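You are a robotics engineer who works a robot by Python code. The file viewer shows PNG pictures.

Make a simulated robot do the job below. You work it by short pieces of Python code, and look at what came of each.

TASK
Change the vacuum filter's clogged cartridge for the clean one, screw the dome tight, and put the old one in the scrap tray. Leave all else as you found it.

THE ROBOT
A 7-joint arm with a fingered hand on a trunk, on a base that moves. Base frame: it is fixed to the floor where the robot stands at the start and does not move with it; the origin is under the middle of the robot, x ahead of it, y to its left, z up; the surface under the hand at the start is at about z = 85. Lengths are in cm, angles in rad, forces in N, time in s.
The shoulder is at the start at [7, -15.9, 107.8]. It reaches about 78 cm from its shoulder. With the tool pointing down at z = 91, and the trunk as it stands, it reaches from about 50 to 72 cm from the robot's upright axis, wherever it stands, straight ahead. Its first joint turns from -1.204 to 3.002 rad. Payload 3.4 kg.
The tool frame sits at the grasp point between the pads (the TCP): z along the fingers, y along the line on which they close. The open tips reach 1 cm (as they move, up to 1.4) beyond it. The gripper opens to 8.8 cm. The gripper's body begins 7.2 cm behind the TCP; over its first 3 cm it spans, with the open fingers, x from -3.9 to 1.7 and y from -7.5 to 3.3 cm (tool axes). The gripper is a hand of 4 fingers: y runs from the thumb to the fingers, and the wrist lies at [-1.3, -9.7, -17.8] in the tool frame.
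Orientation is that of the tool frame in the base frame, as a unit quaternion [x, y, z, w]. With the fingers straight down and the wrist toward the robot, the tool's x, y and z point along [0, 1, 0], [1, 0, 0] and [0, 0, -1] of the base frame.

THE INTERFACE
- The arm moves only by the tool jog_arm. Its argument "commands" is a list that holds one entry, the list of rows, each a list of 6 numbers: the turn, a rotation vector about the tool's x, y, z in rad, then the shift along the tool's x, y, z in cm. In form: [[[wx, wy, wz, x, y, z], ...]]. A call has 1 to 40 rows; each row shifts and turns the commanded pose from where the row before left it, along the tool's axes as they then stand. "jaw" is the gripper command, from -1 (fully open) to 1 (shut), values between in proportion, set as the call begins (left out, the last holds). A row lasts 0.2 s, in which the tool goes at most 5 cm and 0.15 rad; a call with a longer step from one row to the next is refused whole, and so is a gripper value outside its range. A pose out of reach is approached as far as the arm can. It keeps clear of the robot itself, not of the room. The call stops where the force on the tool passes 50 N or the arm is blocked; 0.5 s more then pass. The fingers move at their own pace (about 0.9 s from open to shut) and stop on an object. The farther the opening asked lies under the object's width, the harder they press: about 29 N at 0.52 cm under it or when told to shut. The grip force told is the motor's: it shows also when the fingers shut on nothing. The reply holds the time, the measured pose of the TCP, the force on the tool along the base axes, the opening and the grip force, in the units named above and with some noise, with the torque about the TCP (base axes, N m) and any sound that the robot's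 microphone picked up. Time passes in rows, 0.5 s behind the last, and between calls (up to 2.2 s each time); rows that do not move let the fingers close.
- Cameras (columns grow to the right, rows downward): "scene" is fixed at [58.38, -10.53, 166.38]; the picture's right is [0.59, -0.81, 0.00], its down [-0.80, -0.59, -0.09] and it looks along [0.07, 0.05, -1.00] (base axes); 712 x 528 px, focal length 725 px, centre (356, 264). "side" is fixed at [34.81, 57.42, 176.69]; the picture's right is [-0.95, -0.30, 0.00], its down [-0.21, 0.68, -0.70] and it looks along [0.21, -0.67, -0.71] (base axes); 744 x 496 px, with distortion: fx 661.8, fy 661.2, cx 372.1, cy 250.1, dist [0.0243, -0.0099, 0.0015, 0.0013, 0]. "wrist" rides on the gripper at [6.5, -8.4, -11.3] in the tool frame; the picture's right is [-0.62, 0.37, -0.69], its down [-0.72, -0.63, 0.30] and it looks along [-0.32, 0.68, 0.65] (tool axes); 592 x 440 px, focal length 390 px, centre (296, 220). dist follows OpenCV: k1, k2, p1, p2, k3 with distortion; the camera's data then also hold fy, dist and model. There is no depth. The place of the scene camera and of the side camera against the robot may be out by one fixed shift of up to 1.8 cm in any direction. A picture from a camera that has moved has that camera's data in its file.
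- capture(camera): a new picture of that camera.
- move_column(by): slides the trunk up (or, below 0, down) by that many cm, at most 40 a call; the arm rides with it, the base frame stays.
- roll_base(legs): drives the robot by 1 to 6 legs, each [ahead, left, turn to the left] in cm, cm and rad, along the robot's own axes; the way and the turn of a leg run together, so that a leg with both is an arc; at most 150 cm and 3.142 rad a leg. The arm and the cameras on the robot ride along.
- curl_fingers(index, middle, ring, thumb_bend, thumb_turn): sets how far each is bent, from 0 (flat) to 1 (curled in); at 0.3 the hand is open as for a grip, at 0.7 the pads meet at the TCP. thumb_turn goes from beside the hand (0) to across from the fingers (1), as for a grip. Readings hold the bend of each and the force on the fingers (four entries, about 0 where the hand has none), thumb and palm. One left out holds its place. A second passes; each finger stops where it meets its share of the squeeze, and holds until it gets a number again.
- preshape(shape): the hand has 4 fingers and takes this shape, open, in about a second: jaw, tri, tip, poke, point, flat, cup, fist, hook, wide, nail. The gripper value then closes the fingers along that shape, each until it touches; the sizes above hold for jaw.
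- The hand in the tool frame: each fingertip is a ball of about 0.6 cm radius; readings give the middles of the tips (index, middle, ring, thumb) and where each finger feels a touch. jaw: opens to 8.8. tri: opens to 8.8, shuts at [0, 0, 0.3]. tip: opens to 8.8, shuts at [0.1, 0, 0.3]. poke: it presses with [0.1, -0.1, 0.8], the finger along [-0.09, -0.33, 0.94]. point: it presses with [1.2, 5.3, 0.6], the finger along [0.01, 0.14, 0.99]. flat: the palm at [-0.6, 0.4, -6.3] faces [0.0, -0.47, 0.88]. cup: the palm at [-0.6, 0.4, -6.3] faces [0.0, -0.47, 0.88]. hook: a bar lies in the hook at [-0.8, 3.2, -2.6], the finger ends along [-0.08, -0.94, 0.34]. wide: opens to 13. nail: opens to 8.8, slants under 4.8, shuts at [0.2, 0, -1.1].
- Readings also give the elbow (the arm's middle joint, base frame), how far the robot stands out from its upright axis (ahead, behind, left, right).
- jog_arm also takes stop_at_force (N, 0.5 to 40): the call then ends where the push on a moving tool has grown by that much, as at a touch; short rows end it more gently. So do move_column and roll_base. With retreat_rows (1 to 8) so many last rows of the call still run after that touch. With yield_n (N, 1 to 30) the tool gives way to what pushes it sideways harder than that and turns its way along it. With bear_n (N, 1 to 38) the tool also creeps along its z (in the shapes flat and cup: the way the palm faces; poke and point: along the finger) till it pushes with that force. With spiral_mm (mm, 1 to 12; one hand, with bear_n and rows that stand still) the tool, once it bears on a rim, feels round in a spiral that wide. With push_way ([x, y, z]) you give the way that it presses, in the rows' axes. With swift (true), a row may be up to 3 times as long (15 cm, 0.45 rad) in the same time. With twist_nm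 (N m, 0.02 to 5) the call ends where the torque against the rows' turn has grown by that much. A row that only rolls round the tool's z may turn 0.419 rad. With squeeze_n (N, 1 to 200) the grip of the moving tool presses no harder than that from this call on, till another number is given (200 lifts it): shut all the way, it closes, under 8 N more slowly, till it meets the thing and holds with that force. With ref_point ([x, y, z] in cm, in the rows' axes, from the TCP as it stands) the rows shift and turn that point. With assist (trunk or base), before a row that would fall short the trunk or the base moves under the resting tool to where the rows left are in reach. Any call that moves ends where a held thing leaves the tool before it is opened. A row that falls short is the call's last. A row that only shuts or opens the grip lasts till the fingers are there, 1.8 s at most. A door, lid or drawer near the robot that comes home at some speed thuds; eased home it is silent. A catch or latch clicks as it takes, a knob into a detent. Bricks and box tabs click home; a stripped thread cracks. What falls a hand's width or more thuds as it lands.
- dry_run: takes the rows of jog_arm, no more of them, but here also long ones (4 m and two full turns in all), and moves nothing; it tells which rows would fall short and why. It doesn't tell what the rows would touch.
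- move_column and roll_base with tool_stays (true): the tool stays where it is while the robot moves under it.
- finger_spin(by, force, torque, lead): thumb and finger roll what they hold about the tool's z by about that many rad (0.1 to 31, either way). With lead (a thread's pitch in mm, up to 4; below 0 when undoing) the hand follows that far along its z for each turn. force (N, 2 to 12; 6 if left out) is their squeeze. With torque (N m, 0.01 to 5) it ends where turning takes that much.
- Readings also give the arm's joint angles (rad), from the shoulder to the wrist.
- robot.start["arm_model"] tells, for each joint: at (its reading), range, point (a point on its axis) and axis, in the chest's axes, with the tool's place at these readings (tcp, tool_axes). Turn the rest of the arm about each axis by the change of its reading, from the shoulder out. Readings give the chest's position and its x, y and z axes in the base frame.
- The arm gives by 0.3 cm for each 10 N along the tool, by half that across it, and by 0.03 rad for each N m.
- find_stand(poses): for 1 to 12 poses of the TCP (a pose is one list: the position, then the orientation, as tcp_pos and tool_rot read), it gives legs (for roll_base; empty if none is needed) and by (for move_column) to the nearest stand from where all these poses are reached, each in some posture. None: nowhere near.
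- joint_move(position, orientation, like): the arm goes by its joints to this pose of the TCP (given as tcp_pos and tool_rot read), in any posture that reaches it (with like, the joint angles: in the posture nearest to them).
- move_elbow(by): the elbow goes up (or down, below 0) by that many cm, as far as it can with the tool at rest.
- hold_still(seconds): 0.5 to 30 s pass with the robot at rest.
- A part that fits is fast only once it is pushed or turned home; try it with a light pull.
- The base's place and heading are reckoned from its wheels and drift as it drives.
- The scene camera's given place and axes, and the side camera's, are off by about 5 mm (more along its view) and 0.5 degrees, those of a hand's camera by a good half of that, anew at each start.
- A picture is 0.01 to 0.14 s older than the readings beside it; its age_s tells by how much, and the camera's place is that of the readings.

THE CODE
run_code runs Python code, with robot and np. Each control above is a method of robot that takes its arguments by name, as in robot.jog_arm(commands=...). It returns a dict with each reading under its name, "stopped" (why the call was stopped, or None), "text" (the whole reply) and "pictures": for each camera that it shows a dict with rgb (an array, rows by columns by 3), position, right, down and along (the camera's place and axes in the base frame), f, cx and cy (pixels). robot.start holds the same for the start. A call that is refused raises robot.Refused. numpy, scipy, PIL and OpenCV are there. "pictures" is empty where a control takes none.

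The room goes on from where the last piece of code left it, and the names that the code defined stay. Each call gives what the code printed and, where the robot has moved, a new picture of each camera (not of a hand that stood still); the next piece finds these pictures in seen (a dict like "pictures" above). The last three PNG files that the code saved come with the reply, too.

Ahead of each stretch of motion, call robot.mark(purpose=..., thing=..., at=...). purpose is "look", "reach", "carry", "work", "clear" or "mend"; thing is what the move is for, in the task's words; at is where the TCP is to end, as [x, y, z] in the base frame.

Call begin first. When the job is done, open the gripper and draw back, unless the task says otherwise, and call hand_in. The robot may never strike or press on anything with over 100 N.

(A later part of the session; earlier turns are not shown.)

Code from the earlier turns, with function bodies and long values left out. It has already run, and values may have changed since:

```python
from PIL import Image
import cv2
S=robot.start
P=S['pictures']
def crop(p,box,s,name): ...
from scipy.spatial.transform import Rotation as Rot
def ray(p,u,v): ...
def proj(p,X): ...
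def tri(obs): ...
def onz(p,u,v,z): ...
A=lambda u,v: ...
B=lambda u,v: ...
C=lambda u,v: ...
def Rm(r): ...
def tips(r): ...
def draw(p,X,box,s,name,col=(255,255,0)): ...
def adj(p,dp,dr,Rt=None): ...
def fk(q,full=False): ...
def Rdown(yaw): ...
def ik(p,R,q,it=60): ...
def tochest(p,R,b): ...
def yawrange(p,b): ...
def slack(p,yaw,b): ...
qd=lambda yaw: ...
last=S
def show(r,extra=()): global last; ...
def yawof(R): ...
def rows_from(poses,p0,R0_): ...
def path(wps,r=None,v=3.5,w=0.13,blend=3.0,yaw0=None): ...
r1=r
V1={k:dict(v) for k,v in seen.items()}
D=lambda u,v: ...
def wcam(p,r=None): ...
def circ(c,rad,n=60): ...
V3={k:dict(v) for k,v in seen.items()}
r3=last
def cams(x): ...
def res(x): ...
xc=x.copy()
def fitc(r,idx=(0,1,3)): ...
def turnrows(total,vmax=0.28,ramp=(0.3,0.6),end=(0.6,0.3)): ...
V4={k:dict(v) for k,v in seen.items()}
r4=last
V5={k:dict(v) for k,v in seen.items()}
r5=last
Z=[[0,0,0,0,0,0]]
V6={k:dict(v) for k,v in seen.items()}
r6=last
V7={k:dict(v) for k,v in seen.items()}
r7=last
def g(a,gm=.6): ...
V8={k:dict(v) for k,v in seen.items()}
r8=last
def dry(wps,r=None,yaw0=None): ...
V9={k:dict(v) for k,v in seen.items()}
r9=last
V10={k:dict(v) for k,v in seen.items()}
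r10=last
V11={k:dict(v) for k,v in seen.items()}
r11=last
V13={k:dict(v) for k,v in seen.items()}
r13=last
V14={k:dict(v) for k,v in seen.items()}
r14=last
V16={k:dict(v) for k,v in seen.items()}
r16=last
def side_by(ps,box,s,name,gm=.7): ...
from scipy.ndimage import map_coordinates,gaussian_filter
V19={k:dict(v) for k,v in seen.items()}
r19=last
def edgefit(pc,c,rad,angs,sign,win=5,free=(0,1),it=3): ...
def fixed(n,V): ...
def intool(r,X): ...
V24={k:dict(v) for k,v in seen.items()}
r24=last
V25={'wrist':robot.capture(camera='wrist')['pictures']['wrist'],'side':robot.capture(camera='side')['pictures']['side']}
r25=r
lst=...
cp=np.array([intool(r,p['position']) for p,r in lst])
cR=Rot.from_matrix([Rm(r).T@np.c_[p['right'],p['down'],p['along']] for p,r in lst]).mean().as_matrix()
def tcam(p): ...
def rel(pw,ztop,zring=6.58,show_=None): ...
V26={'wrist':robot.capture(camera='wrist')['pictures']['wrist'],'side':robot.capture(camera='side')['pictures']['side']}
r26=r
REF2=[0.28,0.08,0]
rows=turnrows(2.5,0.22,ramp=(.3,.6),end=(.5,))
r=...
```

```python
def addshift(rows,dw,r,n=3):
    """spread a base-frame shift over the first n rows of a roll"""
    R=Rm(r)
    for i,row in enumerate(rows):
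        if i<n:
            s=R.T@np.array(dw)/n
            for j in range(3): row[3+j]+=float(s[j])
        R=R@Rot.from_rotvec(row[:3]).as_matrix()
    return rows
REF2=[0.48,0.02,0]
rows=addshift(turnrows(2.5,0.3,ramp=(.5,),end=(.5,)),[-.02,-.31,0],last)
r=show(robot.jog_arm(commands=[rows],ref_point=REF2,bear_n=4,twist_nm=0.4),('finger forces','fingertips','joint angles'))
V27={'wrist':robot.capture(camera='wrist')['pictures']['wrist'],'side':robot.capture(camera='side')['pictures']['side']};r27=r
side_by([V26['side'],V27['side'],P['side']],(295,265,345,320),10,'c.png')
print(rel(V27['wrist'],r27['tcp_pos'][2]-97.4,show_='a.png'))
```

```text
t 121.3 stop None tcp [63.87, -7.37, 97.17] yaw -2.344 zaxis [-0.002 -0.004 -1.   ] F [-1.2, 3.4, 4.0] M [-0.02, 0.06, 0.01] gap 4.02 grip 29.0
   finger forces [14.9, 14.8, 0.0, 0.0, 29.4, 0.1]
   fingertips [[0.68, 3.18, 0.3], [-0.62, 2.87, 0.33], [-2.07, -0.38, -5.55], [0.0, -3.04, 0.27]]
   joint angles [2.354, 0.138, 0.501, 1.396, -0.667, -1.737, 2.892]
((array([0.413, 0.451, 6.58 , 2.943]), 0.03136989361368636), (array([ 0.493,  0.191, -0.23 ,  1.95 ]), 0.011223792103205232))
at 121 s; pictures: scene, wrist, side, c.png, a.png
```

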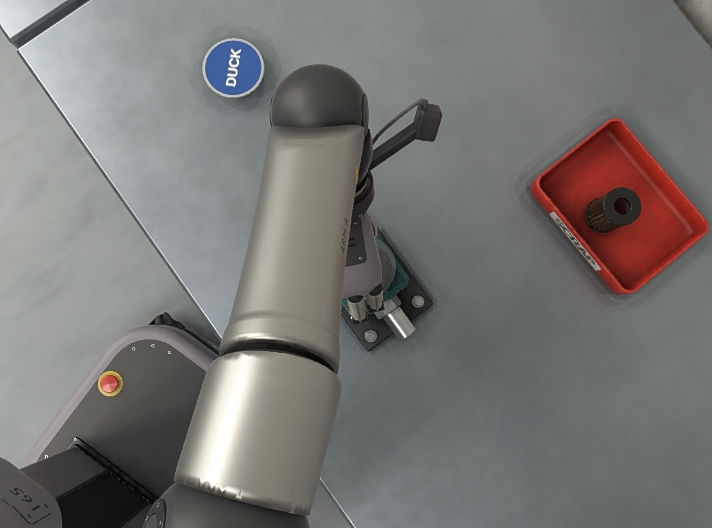

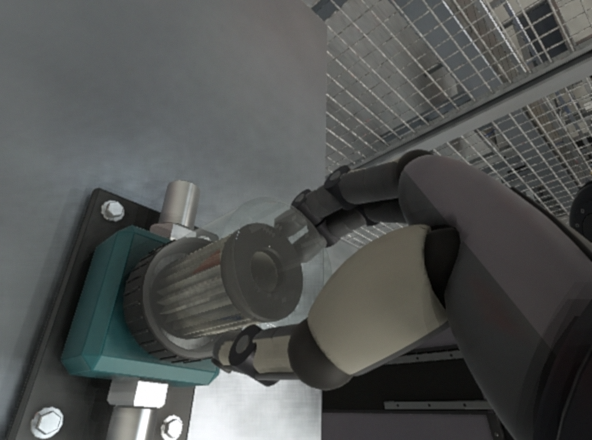

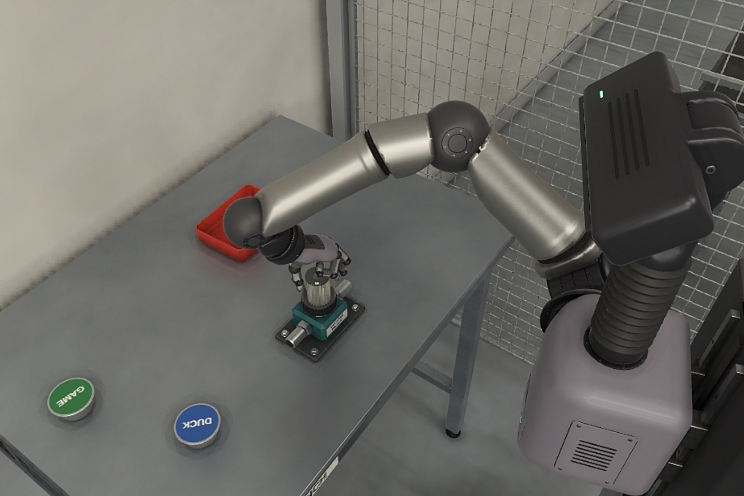

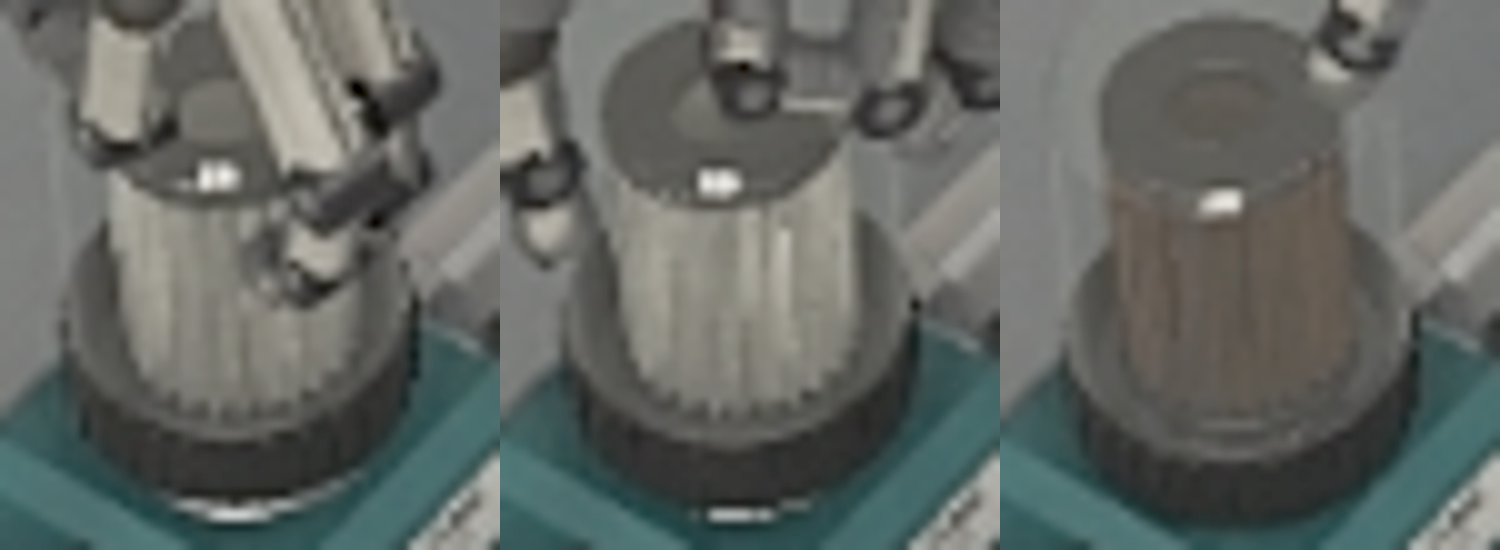

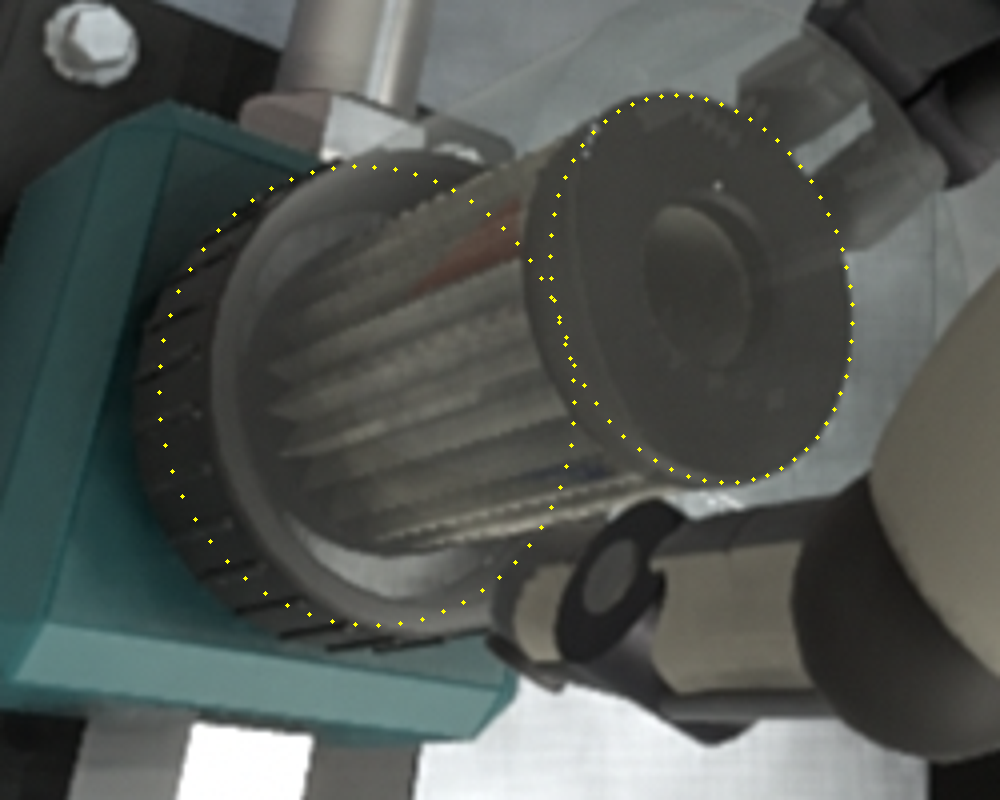

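```python
def windback(tgt,ang):
    F_=np.array(last['ft_force']);cmd=np.array(last['tcp_pos'])-F_*[.06,.06,.035]
    rows=turnrows(-ang,0.41,ramp=(.5,),end=(.5,))
    rows=addshift(rows,np.array(tgt)-cmd,last,n=len(rows))
    t=robot.dry_run(commands=[rows])['text'];assert t.startswith('every'),t
    r=show(robot.jog_arm(commands=[Z+rows],jaw=-0.85),('finger forces',))
    assert r['stopped'] is None
    return show(robot.jog_arm(commands=[Z],jaw=1),('finger forces','fingertips','touch'))
REF3=[0.1,-0.15,0]
def stroke(ang,tw=0.4,vmax=.3):
    rows=turnrows(ang,vmax,ramp=(.4,.7),end=(.5,))
    rows=addshift(rows,[-.25*ang/5,0,0],last,n=len(rows))
    t=robot.dry_run(commands=[rows])['text'];assert t.startswith('every'),t
    return show(robot.jog_arm(commands=[rows],ref_point=REF3,bear_n=3,twist_nm=tw),('finger forces','fingertips','joint angles'))
r=windback([64.42,-7.58,97.0],5.0)
r=stroke(5.0)
V28={'side':robot.capture(camera='side')['pictures']['side']}
side_by([V27['side'],V28['side'],P['side']],(295,265,345,320),10,'c.png')
```

```text
t 126.6 stop None tcp [64.58, -7.54, 96.92] yaw 2.646 zaxis [-0.002 -0.001 -1.   ] F [-0.1, -0.8, 0.3] M [-0.01, -0.04, -0.03] gap 8.11 grip 0.1
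   finger forces [0.0, 0.0, 0.0, 0.1, 0.0, 0.0]
t 128.6 stop None tcp [64.6, -7.34, 96.87] yaw 2.646 zaxis [-0.002 -0.001 -1.   ] F [0.6, 0.0, -0.1] M [-0.03, -0.05, 0.03] gap 4.32 grip 28.9
   finger forces [13.9, 14.2, 0.0, 0.0, 27.8, 0.0]
   fingertips [[0.72, 3.06, 0.31], [-0.75, 2.95, 0.33], [-2.12, -0.56, -5.06], [-0.12, -3.21, 0.29]]
   touch [[0.64, 2.84, 0.3], [-0.75, 2.71, 0.35], None, [-0.01, -2.93, 0.24]]
t 132.9 stop stopped in row 19: the arm was blocked (upper arm on the robot's body); the commanded pose is now the measured one tcp [63.99, -7.52, 96.79] yaw -1.925 zaxis [ 0.     0.002 -1.   ] F [-2.6, 2.0, 1.7] M [-0.05, 0.06, 0.04] gap 4.14 grip 29.0
   finger forces [14.4, 13.2, 0.0, 0.0, 27.8, 0.1]
   fingertips [[0.67, 3.14, 0.36], [-0.82, 2.94, 0.26], [-2.06, -0.4, -5.51], [0.18, -3.2, 0.31]]
   joint angles [2.58, -0.332, 0.042, 1.587, -0.3, -1.314, 2.227]
at 133 s; pictures: scene, wrist, side, c.png
```

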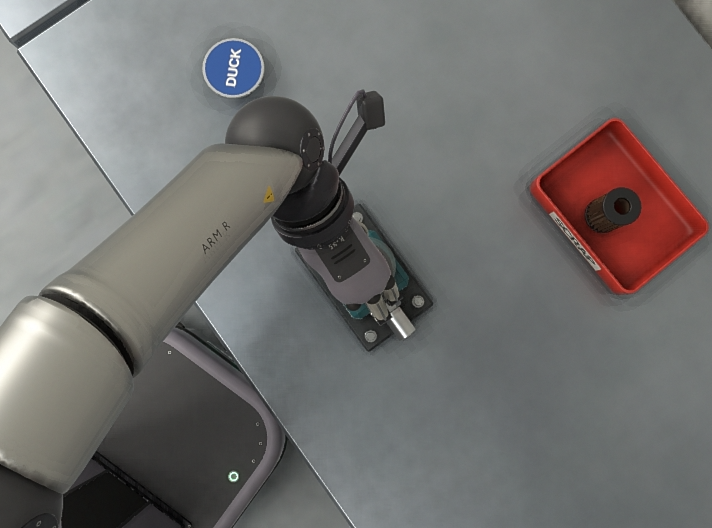

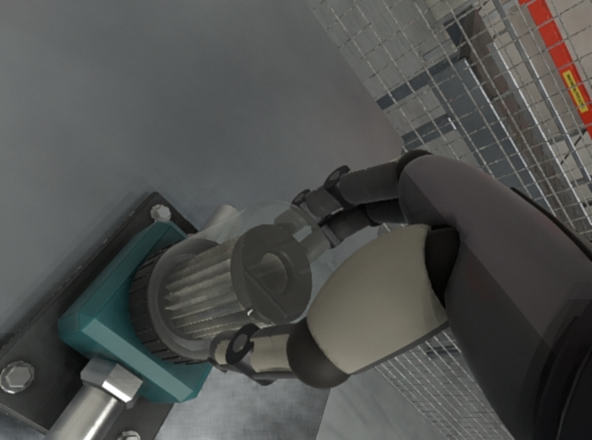

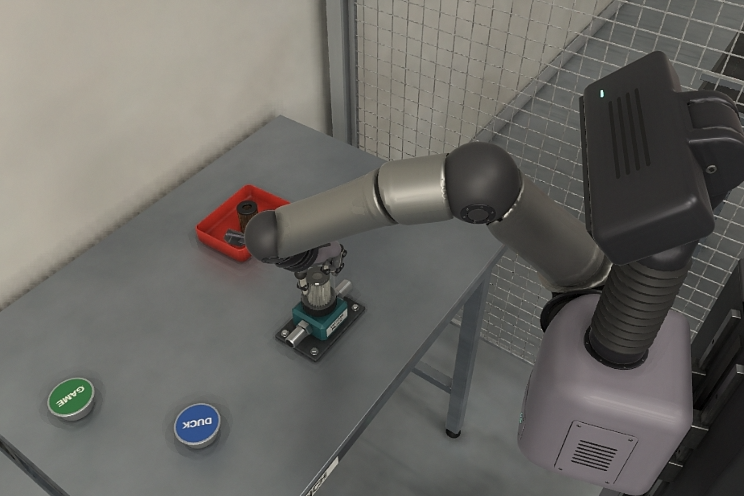

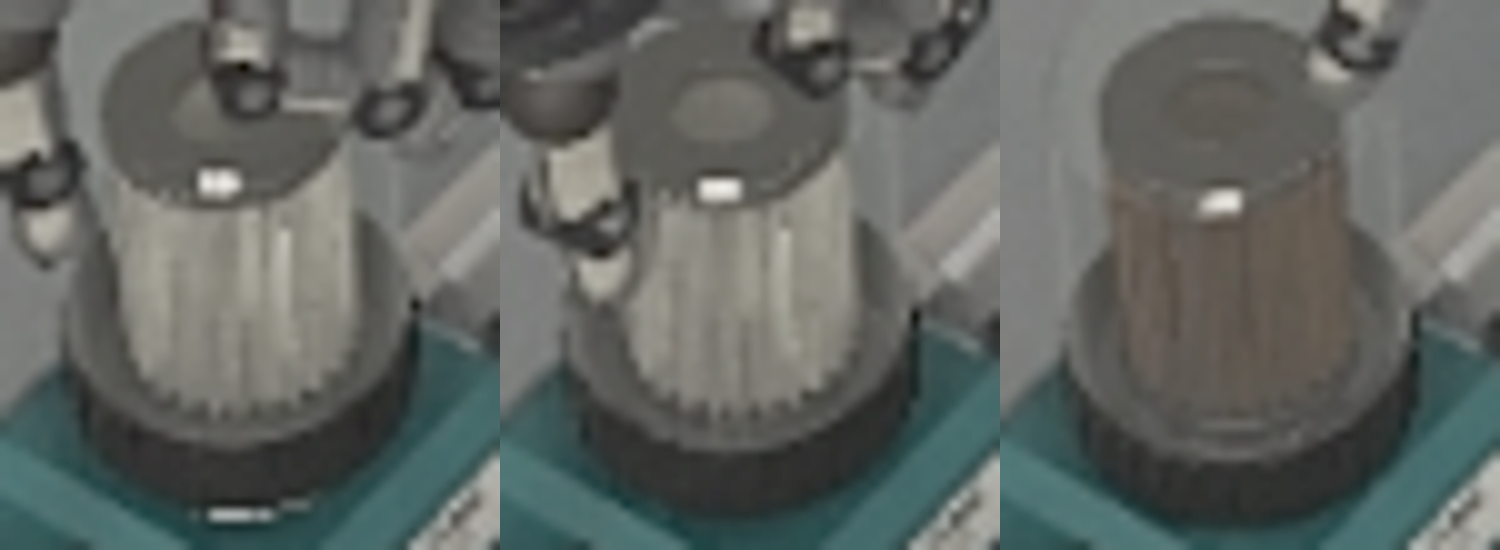

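```python
done=5.0+2.646+1.925
def windback(tgt,ang,comp=True):
    F_=np.array(last['ft_force']);cmd=np.array(last['tcp_pos'])-(F_*[.06,.06,.035] if comp else 0)
    rows=turnrows(-ang,0.41,ramp=(.5,),end=(.5,))
    rows=addshift(rows,np.array(tgt)-cmd,last,n=len(rows))
    t=robot.dry_run(commands=[rows])['text'];assert t.startswith('every'),t
    r=show(robot.jog_arm(commands=[Z+rows],jaw=-0.85),('finger forces','joint angles'))
    assert r['stopped'] is None
    return show(robot.jog_arm(commands=[Z],jaw=1),('finger forces','fingertips','touch'))
r=windback([64.47,-7.5,96.8],4.575,comp=False)
y0=yawof(Rm(r))
r=stroke(3.3)
done+=y0-yawof(Rm(r));print('turned in',done,r['elbow'])
```

```text
t 137.1 stop None tcp [64.69, -7.58, 96.65] yaw 2.649 zaxis [ 0.002  0.013 -1.   ] F [-0.1, 0.0, 0.1] M [0.0, 0.0, -0.01] gap 7.9 grip 0.0
   finger forces [0.1, 0.1, 0.0, 0.0, 0.0, 0.0]
   joint angles [1.986, 0.6, 1.072, 1.213, -0.609, -1.808, -2.11]
t 139.1 stop None tcp [64.64, -7.66, 96.65] yaw 2.646 zaxis [ 0.004  0.005 -1.   ] F [-0.9, 0.1, -0.1] M [-0.02, -0.05, -0.03] gap 4.34 grip 28.8
   finger forces [14.8, 14.9, 0.0, 0.1, 28.5, 0.0]
   fingertips [[0.79, 3.31, 0.27], [-0.68, 3.18, 0.32], [-2.05, -0.57, -5.19], [0.02, -3.03, 0.25]]
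   touch [[0.71, 3.06, 0.32], [-0.69, 2.89, 0.36], None, [-0.01, -2.81, 0.33]]
t 142.2 stop None tcp [64.49, -7.9, 96.46] yaw -0.651 zaxis [ 0.005  0.007 -1.   ] F [-3.1, 2.0, 1.6] M [-0.08, -0.04, 0.06] gap 4.26 grip 29.3
   finger forces [14.0, 12.7, 0.1, 0.1, 28.7, 0.0]
   fingertips [[0.67, 2.94, 0.25], [-0.78, 3.05, 0.31], [-2.28, -0.31, -5.58], [-0.05, -3.31, 0.29]]
   joint angles [2.889, -0.305, 0.051, 2.108, -0.546, -0.347, 1.326]
turned in 12.867456828016309 [33.25, -0.6, 132.67]
at 142 s; pictures: scene, wrist, side
```

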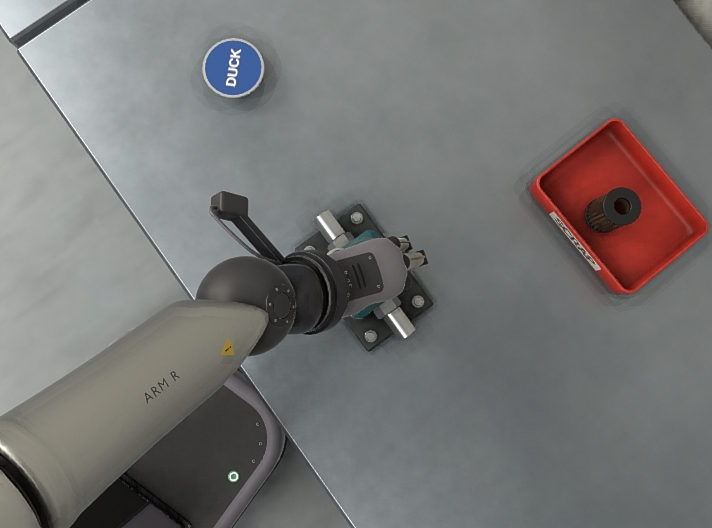

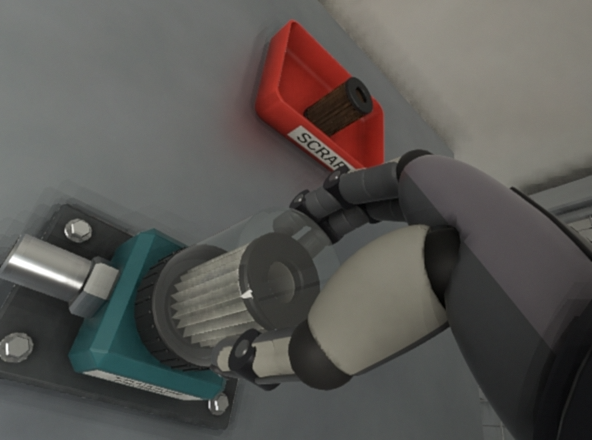

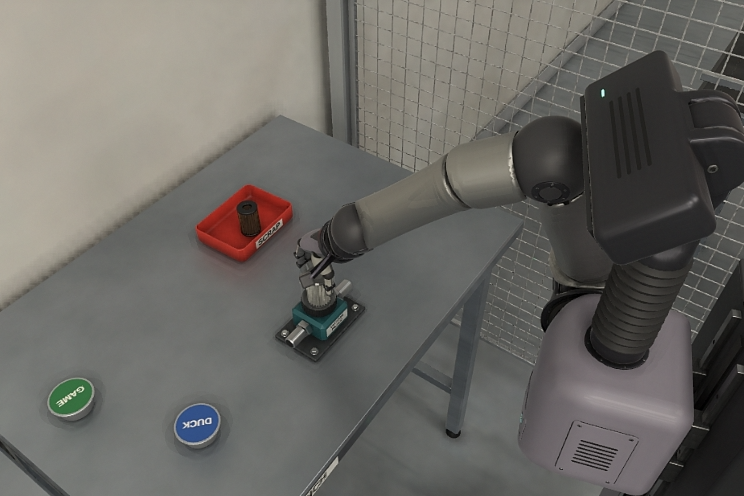

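```python
r=windback([64.28,-7.72,96.7],3.1+0.651)
y0=yawof(Rm(r))%(2*np.pi)
r=stroke(3.25,vmax=.26)
done+=y0-yawof(Rm(r));print('turned in',done,r['elbow'])
V29={'side':robot.capture(camera='side')['pictures']['side']}
side_by([V28['side'],V29['side'],P['side']],(295,265,345,320),10,'c.png')
```

```text
t 148.2 stop None tcp [64.29, -7.71, 96.69] yaw 3.105 zaxis [ 0.     0.006 -1.   ] F [-0.4, 0.2, -0.5] M [-0.01, 0.02, -0.02] gap 8.0 grip 0.0
   finger forces [0.1, 0.1, 0.0, 0.0, 0.0, 0.0]
   joint angles [1.981, 0.503, 1.073, 1.201, -0.74, -1.967, -2.47]
t 150.4 stop None tcp [64.34, -7.83, 96.69] yaw 3.102 zaxis [ 0.004  0.001 -1.   ] F [2.5, 1.3, -0.4] M [0.03, -0.06, -0.01] gap 5.11 grip 29.2
   finger forces [6.2, 17.6, 0.1, 0.0, 26.6, 0.0]
   fingertips [[0.67, 3.04, 0.48], [-0.69, 3.03, 0.28], [-2.16, -0.57, -5.19], [0.08, -3.16, 0.22]]
   touch [[0.56, 2.8, 0.48], [-0.78, 2.67, 0.36], None, [0.11, -2.97, 0.31]]
t 153.8 stop None tcp [64.29, -7.91, 96.39] yaw -0.149 zaxis [ 0.005  0.007 -1.   ] F [2.6, -0.9, 2.5] M [-0.03, -0.03, 0.07] gap 4.86 grip 29.0
   finger forces [7.3, 20.0, 0.0, 0.0, 24.7, 0.0]
   fingertips [[0.69, 3.21, 0.52], [-0.77, 3.03, 0.3], [-2.17, -0.27, -5.62], [0.22, -3.11, 0.21]]
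   joint angles [2.909, -0.066, 0.024, 2.192, -0.637, -0.098, 0.826]
turned in 16.11801798044916 [33.01, -7.58, 134.15]
at 154 s; pictures: scene, wrist, side, c.png
```

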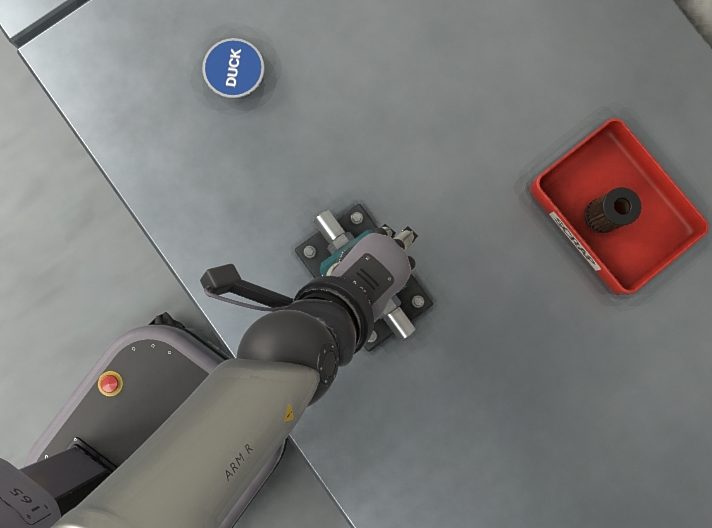

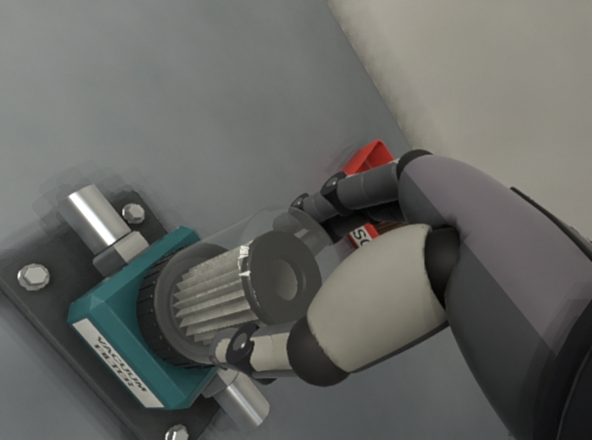

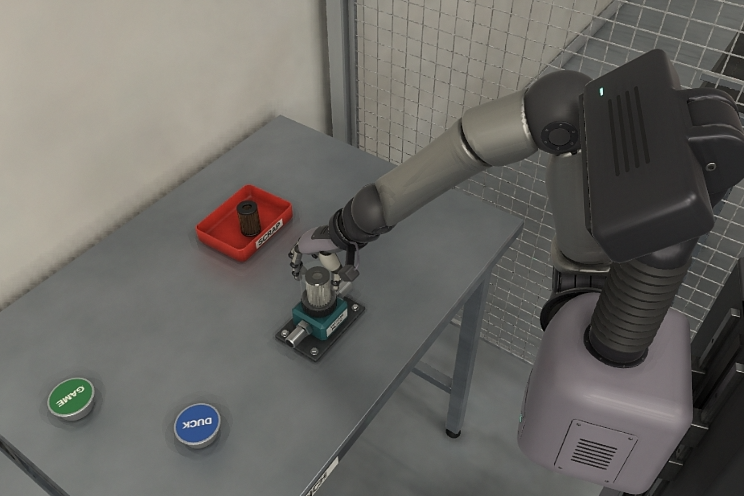

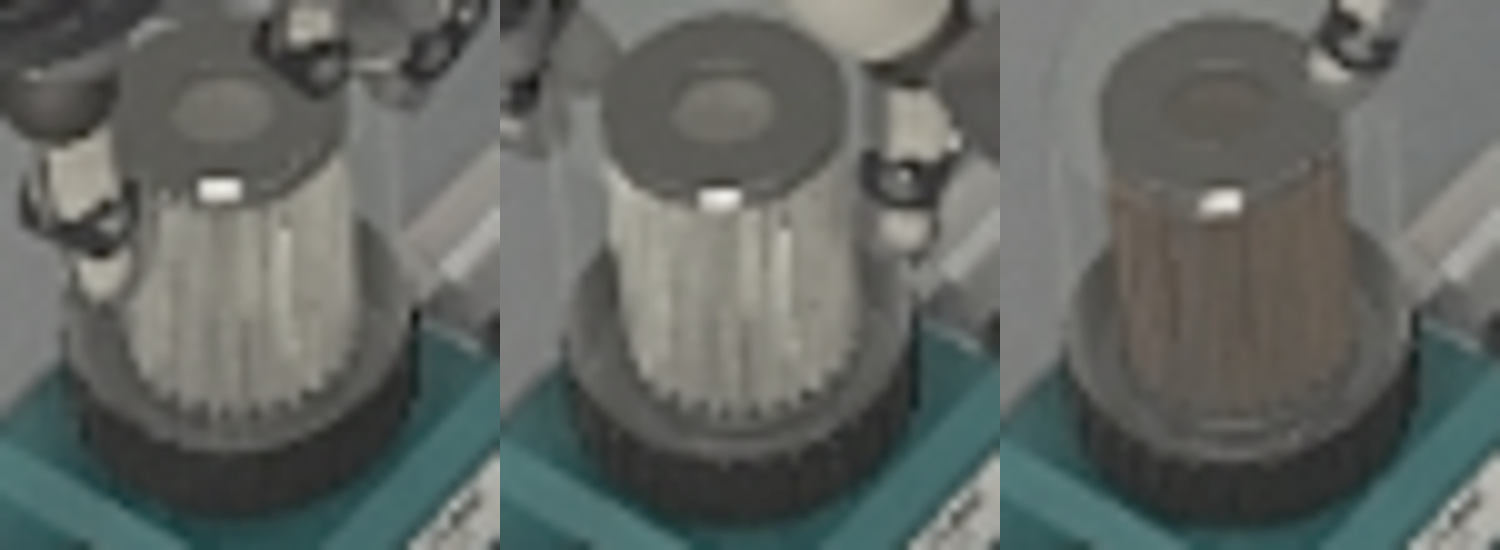

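```python
r=windback([64.38,-7.72,96.65],3.1+0.149)
y0=yawof(Rm(r))%(2*np.pi)
v=[.1,.18]+[.24]*7+[.18,.14]+[.09]*11
print(sum(v))
rows=addshift([[0,0,a,0,0,0] for a in v],[-.12,0,0],last,n=10)
t=robot.dry_run(commands=[rows])['text'];assert t.startswith('every'),t
r=show(robot.jog_arm(commands=[rows],ref_point=REF3,bear_n=3,twist_nm=0.45),('finger forces','fingertips','joint angles'))
done+=y0-yawof(Rm(r));print('turned in',done,r['elbow']);print(r['text'])
V30={'side':robot.capture(camera='side')['pictures']['side']}
side_by([V29['side'],V30['side'],P['side']],(295,265,345,320),10,'c.png')
```

```text
t 157.2 stop None tcp [64.6, -7.63, 96.77] yaw 3.102 zaxis [-0.003  0.006 -1.   ] F [-0.2, 0.4, -0.1] M [0.02, 0.01, 0.01] gap 8.07 grip 0.0
   finger forces [0.0, 0.0, 0.0, 0.1, 0.0, 0.0]
   joint angles [2.025, 0.464, 0.981, 1.171, -0.681, -1.946, -2.517]
t 158.8 stop None tcp [64.65, -7.68, 96.73] yaw 3.099 zaxis [ 0.002  0.004 -1.   ] F [2.0, 0.4, 0.6] M [0.0, -0.01, 0.04] gap 4.75 grip 28.6
   finger forces [12.3, 11.9, 0.0, 0.0, 26.2, 0.0]
   fingertips [[0.79, 3.28, 0.36], [-0.83, 3.3, 0.24], [-2.16, -0.59, -4.9], [-0.05, -2.86, 0.28]]
   touch [[0.68, 3.07, 0.41], [-0.64, 3.01, 0.31], None, [-0.01, -2.56, 0.26]]
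3.27
t 163.6 stop stopped in row 18: the torque grew by the amount asked; the commanded pose is now the measured one tcp [64.46, -7.89, 96.65] yaw 0.331 zaxis [-0.003  0.01  -1.   ] F [-2.5, -1.9, 2.0] M [0.02, -0.02, 0.63] gap 4.13 grip 28.8
   finger forces [15.4, 12.4, 0.0, 0.0, 30.9, 0.0]
   fingertips [[0.77, 3.07, 0.3], [-0.7, 3.06, 0.3], [-2.12, -0.38, -5.46], [-0.21, -3.14, 0.19]]
   joint angles [2.876, 0.351, 0.079, 2.131, -0.496, -0.176, 0.009]
turned in 18.886187750674004 [33.56, -18.58, 132.51]
t: 163.6
tcp_pos: [64.46, -7.89, 96.65]
tool_rot: [0.581, 0.814, 0.003, -0.004]
ft_force: [-2.5, -1.9, 2.0]
ft_torque: [0.02, -0.02, 0.63]
finger_gap: 4.13
grasp_force: 28.8
shape: tri
bend: [0.47, 0.48, 1.0, 0.6, 1.0]
finger forces: [15.4, 12.4, 0.0, 0.0, 30.9, 0.0]
fingertips: [[0.77, 3.07, 0.3], [-0.7, 3.06, 0.3], [-2.12, -0.38, -5.46], [-0.21, -3.14, 0.19]]
touch: [[0.73, 2.7, 0.32], [-0.59, 2.72, 0.3], -, [-0.25, -2.86, 0.13]]
joint angles: [2.876, 0.351, 0.079, 2.131, -0.496, -0.176, 0.009]
elbow: [33.56, -18.58, 132.51]
joints allow a turn about the tool's z of: [0.698, -3.316]
trunk travel left (down, up): [-70.1, 13.9]
robot x, y, heading: [16.77, 6.39, -0.002]
stands out: [53.5, 25.0, 25.3, 31.8]
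chest position: [16.97, 6.36, 107.86]
chest axes: [[1.0, 0.0008, 0.0002], [-0.0008, 1.0, 0.002], [-0.0002, -0.002, 1.0]]
stops so far: 1
stopped in row 18: the torque grew by the amount asked; the commanded pose is now the measured one
at 164 s; pictures: scene, wrist, side, c.png
```

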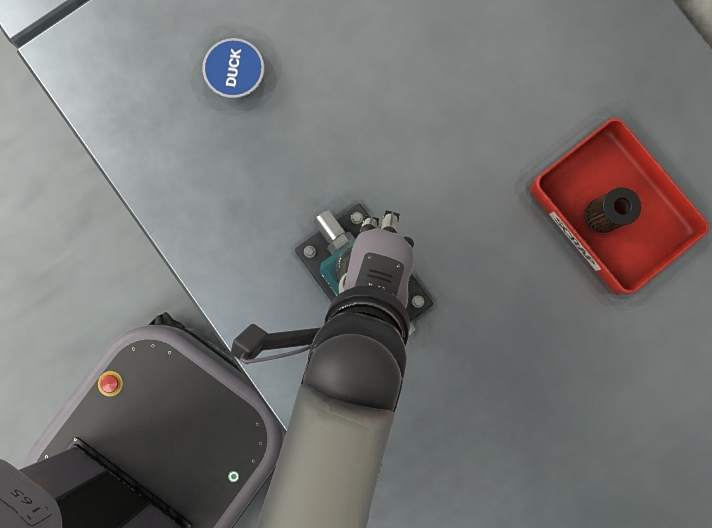

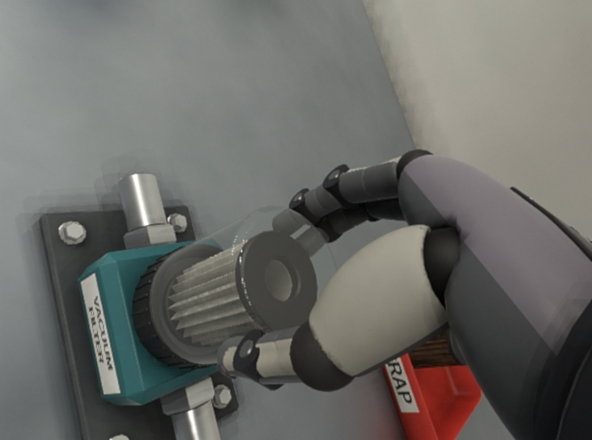

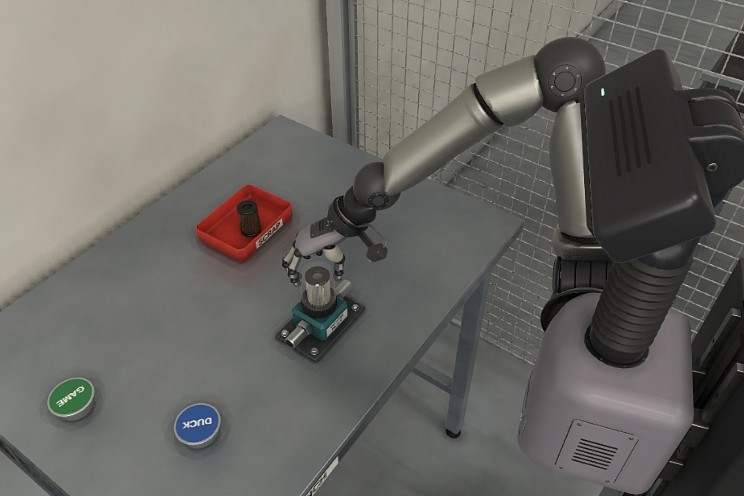

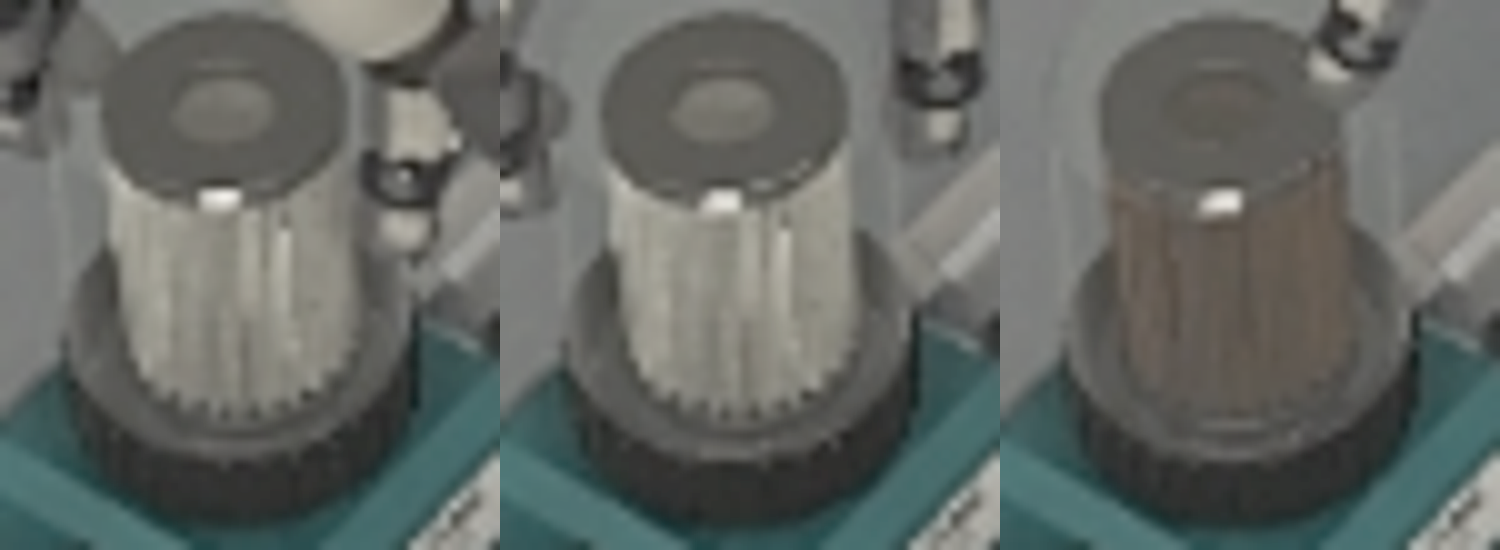

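```python
y0=yawof(Rm(last))
r=show(robot.jog_arm(commands=[[[0,0,0.025,0,0,0]]*10],ref_point=[0.1,-0.03,0],twist_nm=0.35),('finger forces','fingertips','joint angles'))
done+=y0-yawof(Rm(r));print('turned in',done);print(r['text'])
V31w=robot.capture(camera='wrist')['pictures']['wrist'];r31=r
```

```text
t 165.2 stop stopped in row 4: the torque grew by the amount asked; the commanded pose is now the measured one tcp [64.41, -7.86, 96.65] yaw 0.289 zaxis [-0.002  0.011 -1.   ] F [0.0, -1.9, 2.0] M [0.01, 0.04, 0.82] gap 4.07 grip 29.9
   finger forces [15.9, 12.8, 0.0, 0.0, 31.7, 0.0]
   fingertips [[0.76, 3.11, 0.37], [-0.67, 3.08, 0.28], [-2.12, -0.38, -5.46], [-0.37, -3.17, 0.15]]
   joint angles [2.885, 0.309, 0.065, 2.145, -0.471, -0.154, 0.044]
turned in 18.927798625921877
t: 165.2
tcp_pos: [64.41, -7.86, 96.65]
tool_rot: [0.598, 0.802, 0.004, -0.004]
ft_force: [0.0, -1.9, 2.0]
ft_torque: [0.01, 0.04, 0.82]
finger_gap: 4.07
grasp_force: 29.9
shape: tri
bend: [0.47, 0.47, 1.0, 0.6, 1.0]
finger forces: [15.9, 12.8, 0.0, 0.0, 31.7, 0.0]
fingertips: [[0.76, 3.11, 0.37], [-0.67, 3.08, 0.28], [-2.12, -0.38, -5.46], [-0.37, -3.17, 0.15]]
touch: [[0.69, 2.89, 0.44], [-0.63, 2.82, 0.31], -, [-0.18, -2.82, 0.23]]
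joint angles: [2.885, 0.309, 0.065, 2.145, -0.471, -0.154, 0.044]
elbow: [33.44, -17.44, 132.96]
joints allow a turn about the tool's z of: [0.524, -3.316]
trunk travel left (down, up): [-70.1, 13.9]
robot x, y, heading: [16.76, 6.39, -0.002]
stands out: [53.5, 25.0, 25.3, 30.5]
chest position: [16.99, 6.38, 107.86]
chest axes: [[1.0, 0.0006, 0.0], [-0.0006, 1.0, 0.0017], [0.0, -0.0017, 1.0]]
stops so far: 1
stopped in row 4: the torque grew by the amount asked; the commanded pose is now the measured one
at 165 s; pictures: scene, wrist, side
```

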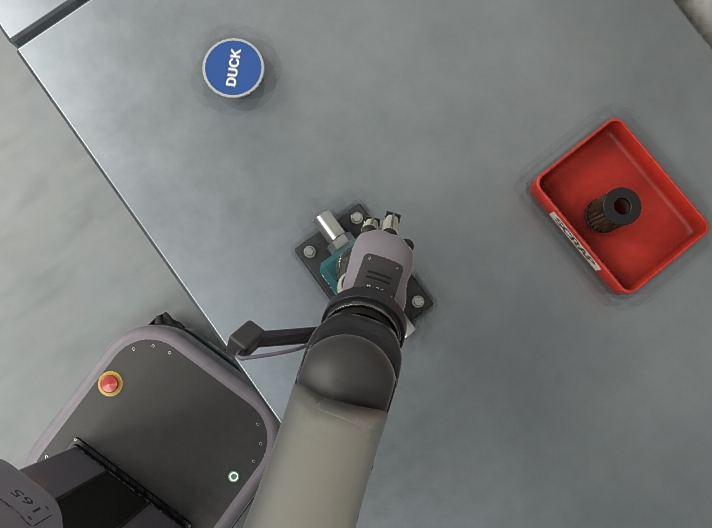

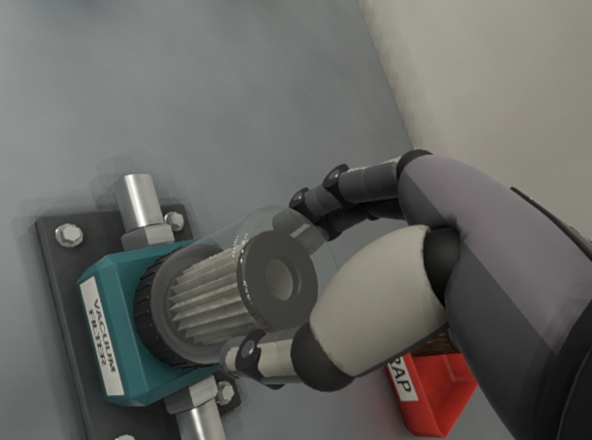

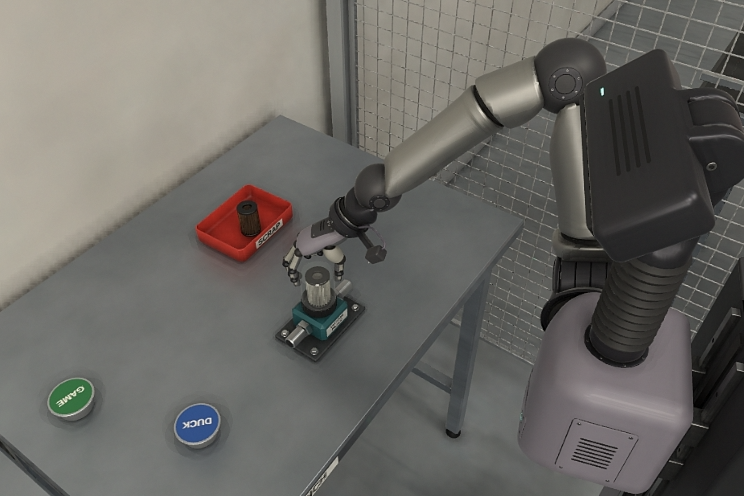

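```python
def unwrap(pc,name):
    e=edgefit(pc,[64.25,-7.82,89.9],2.943,[(125,235)],1,win=6)[0]
    az=np.radians(np.arange(90,230,.125));zz=np.linspace(92.2,89.6,110)
    X=np.stack(np.broadcast_arrays(e[0]+2.93*np.cos(az)[None],e[1]+2.93*np.sin(az)[None],zz[:,None]),-1).reshape(-1,3)
    uv=proj(pc,X)-.5
    G=map_coordinates(pc['rgb'].astype(float).mean(2),[uv[:,1],uv[:,0]],order=3).reshape(len(zz),-1)
    print(name,e)
    return np.clip((G-15)*4,0,255).astype(np.uint8)
V30w=None
L=[unwrap(wcam(P['wrist'],S),'start'),unwrap(wcam(V1['wrist'],r1),'start yaw -0.9'),unwrap(wcam(V31w,r31),'now'),unwrap(wcam(seen['wrist'],r31),'now2')]
im=np.vstack([np.vstack([a,np.full((4,a.shape[1]),255,np.uint8)]) for a in L])
Image.fromarray(im).resize((1400,int(im.shape[0]*1400/im.shape[1]))).save('a.png')
side_by([V4['wrist'],V31w],(110,230,250,390),5.5,'b.png',gm=.5)
```

```text
start [64.262 -7.931 89.9    2.943]
start yaw -0.9 [64.396 -7.687 89.9    2.943]
now [64.312 -8.152 89.9    2.943]
now2 [64.358 -8.077 89.9    2.943]
at 165 s; pictures: a.png, b.png
```

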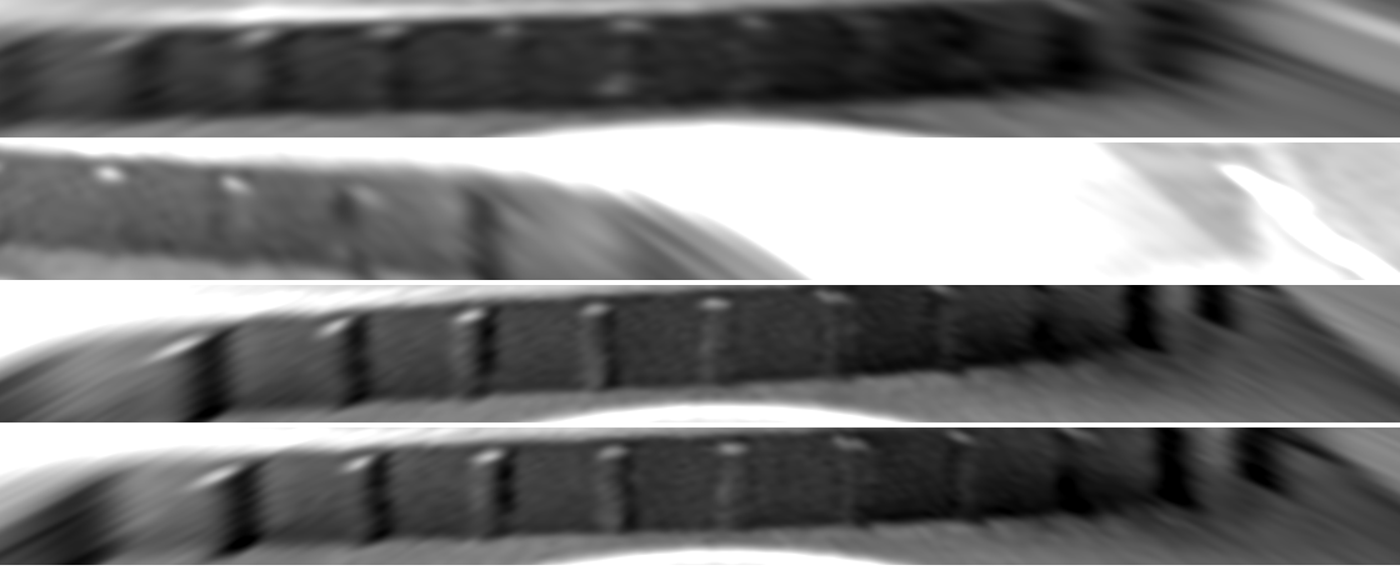

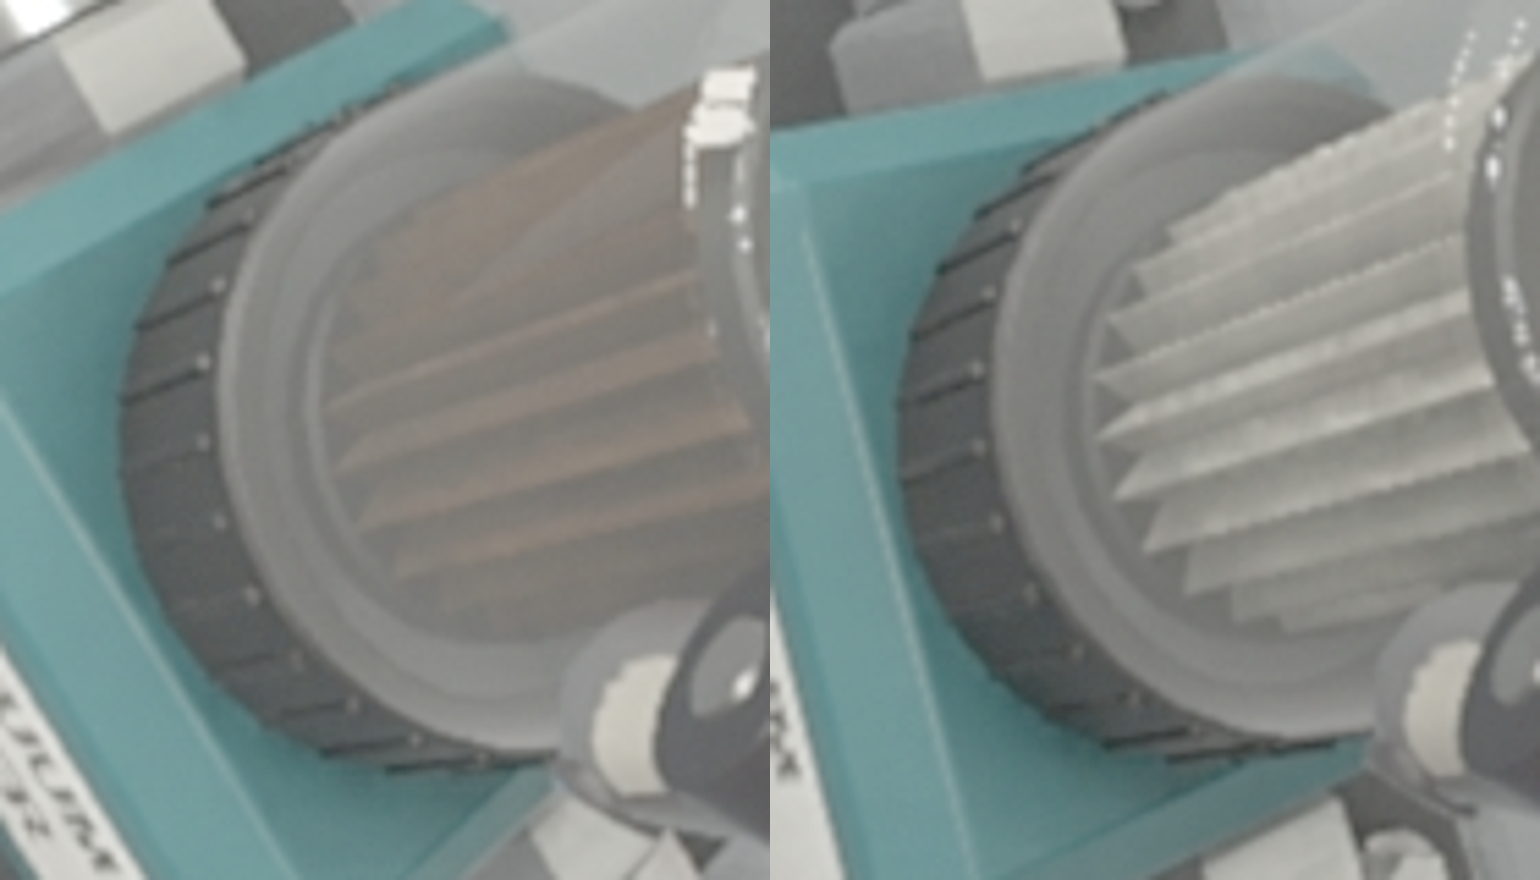

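```python
before=dict(seen['wrist']);y0=yawof(Rm(last))
r=show(robot.jog_arm(commands=[[[0,0,0.02,0,0,0]]*5],ref_point=[0.1,-0.03,0],twist_nm=0.3),('finger forces','fingertips','joint angles'))
done+=y0-yawof(Rm(r));print('turned in',done);print(r['text'])
after=robot.capture(camera='wrist')['pictures']['wrist'];r32=r
# bring both pictures onto the filter body by its bolts and label, then compare the ring
def gray(p): return cv2.cvtColor(p['rgb'],cv2.COLOR_RGB2GRAY).astype(np.float32)
mask=np.zeros((440,592),np.uint8);mask[170:440,30:128]=1;mask[170:240,30:195]=1;mask[378:440,30:215]=1
H=np.eye(3,dtype=np.float32)
_,H=cv2.findTransformECC(gray(before),gray(after),H,cv2.MOTION_HOMOGRAPHY,(3,300,1e-7),mask,3)
aw=dict(after);aw['rgb']=cv2.warpPerspective(after['rgb'],H,(592,440),flags=cv2.INTER_CUBIC|cv2.WARP_INVERSE_MAP)
side_by([before,aw],(110,230,220,390),7,'b.png',gm=.5)
```

```text
t 166.5 stop stopped in row 3: the torque grew by the amount asked; the commanded pose is now the measured one tcp [64.42, -7.96, 96.6] yaw 0.287 zaxis [-0.002  0.011 -1.   ] F [-1.1, -2.2, 1.2] M [0.01, 0.01, 0.89] gap 4.07 grip 29.5
   finger forces [16.8, 12.9, 0.0, 0.0, 32.9, 0.0]
   fingertips [[0.71, 3.16, 0.29], [-0.69, 3.1, 0.31], [-2.12, -0.38, -5.46], [-0.45, -3.03, 0.2]]
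   joint angles [2.885, 0.305, 0.066, 2.145, -0.466, -0.152, 0.047]
turned in 18.930596851798473
t: 166.5
tcp_pos: [64.42, -7.96, 96.6]
tool_rot: [0.599, 0.801, 0.004, -0.004]
ft_force: [-1.1, -2.2, 1.2]
ft_torque: [0.01, 0.01, 0.89]
finger_gap: 4.07
grasp_force: 29.5
shape: tri
bend: [0.47, 0.47, 1.0, 0.6, 1.0]
finger forces: [16.8, 12.9, 0.0, 0.0, 32.9, 0.0]
fingertips: [[0.71, 3.16, 0.29], [-0.69, 3.1, 0.31], [-2.12, -0.38, -5.46], [-0.45, -3.03, 0.2]]
touch: [[0.64, 2.9, 0.31], [-0.71, 2.8, 0.24], -, [-0.29, -2.68, 0.24]]
joint angles: [2.885, 0.305, 0.066, 2.145, -0.466, -0.152, 0.047]
elbow: [33.39, -17.33, 133.11]
joints allow a turn about the tool's z of: [0.524, -3.316]
trunk travel left (down, up): [-70.1, 13.9]
robot x, y, heading: [16.76, 6.39, -0.002]
stands out: [53.5, 25.0, 25.3, 30.3]
chest position: [16.98, 6.41, 107.86]
chest axes: [[1.0, 0.0005, 0.0001], [-0.0005, 1.0, 0.0014], [-0.0001, -0.0014, 1.0]]
stops so far: 1
stopped in row 3: the torque grew by the amount asked; the commanded pose is now the measured one
at 166 s; pictures: scene, wrist, side, b.png
```

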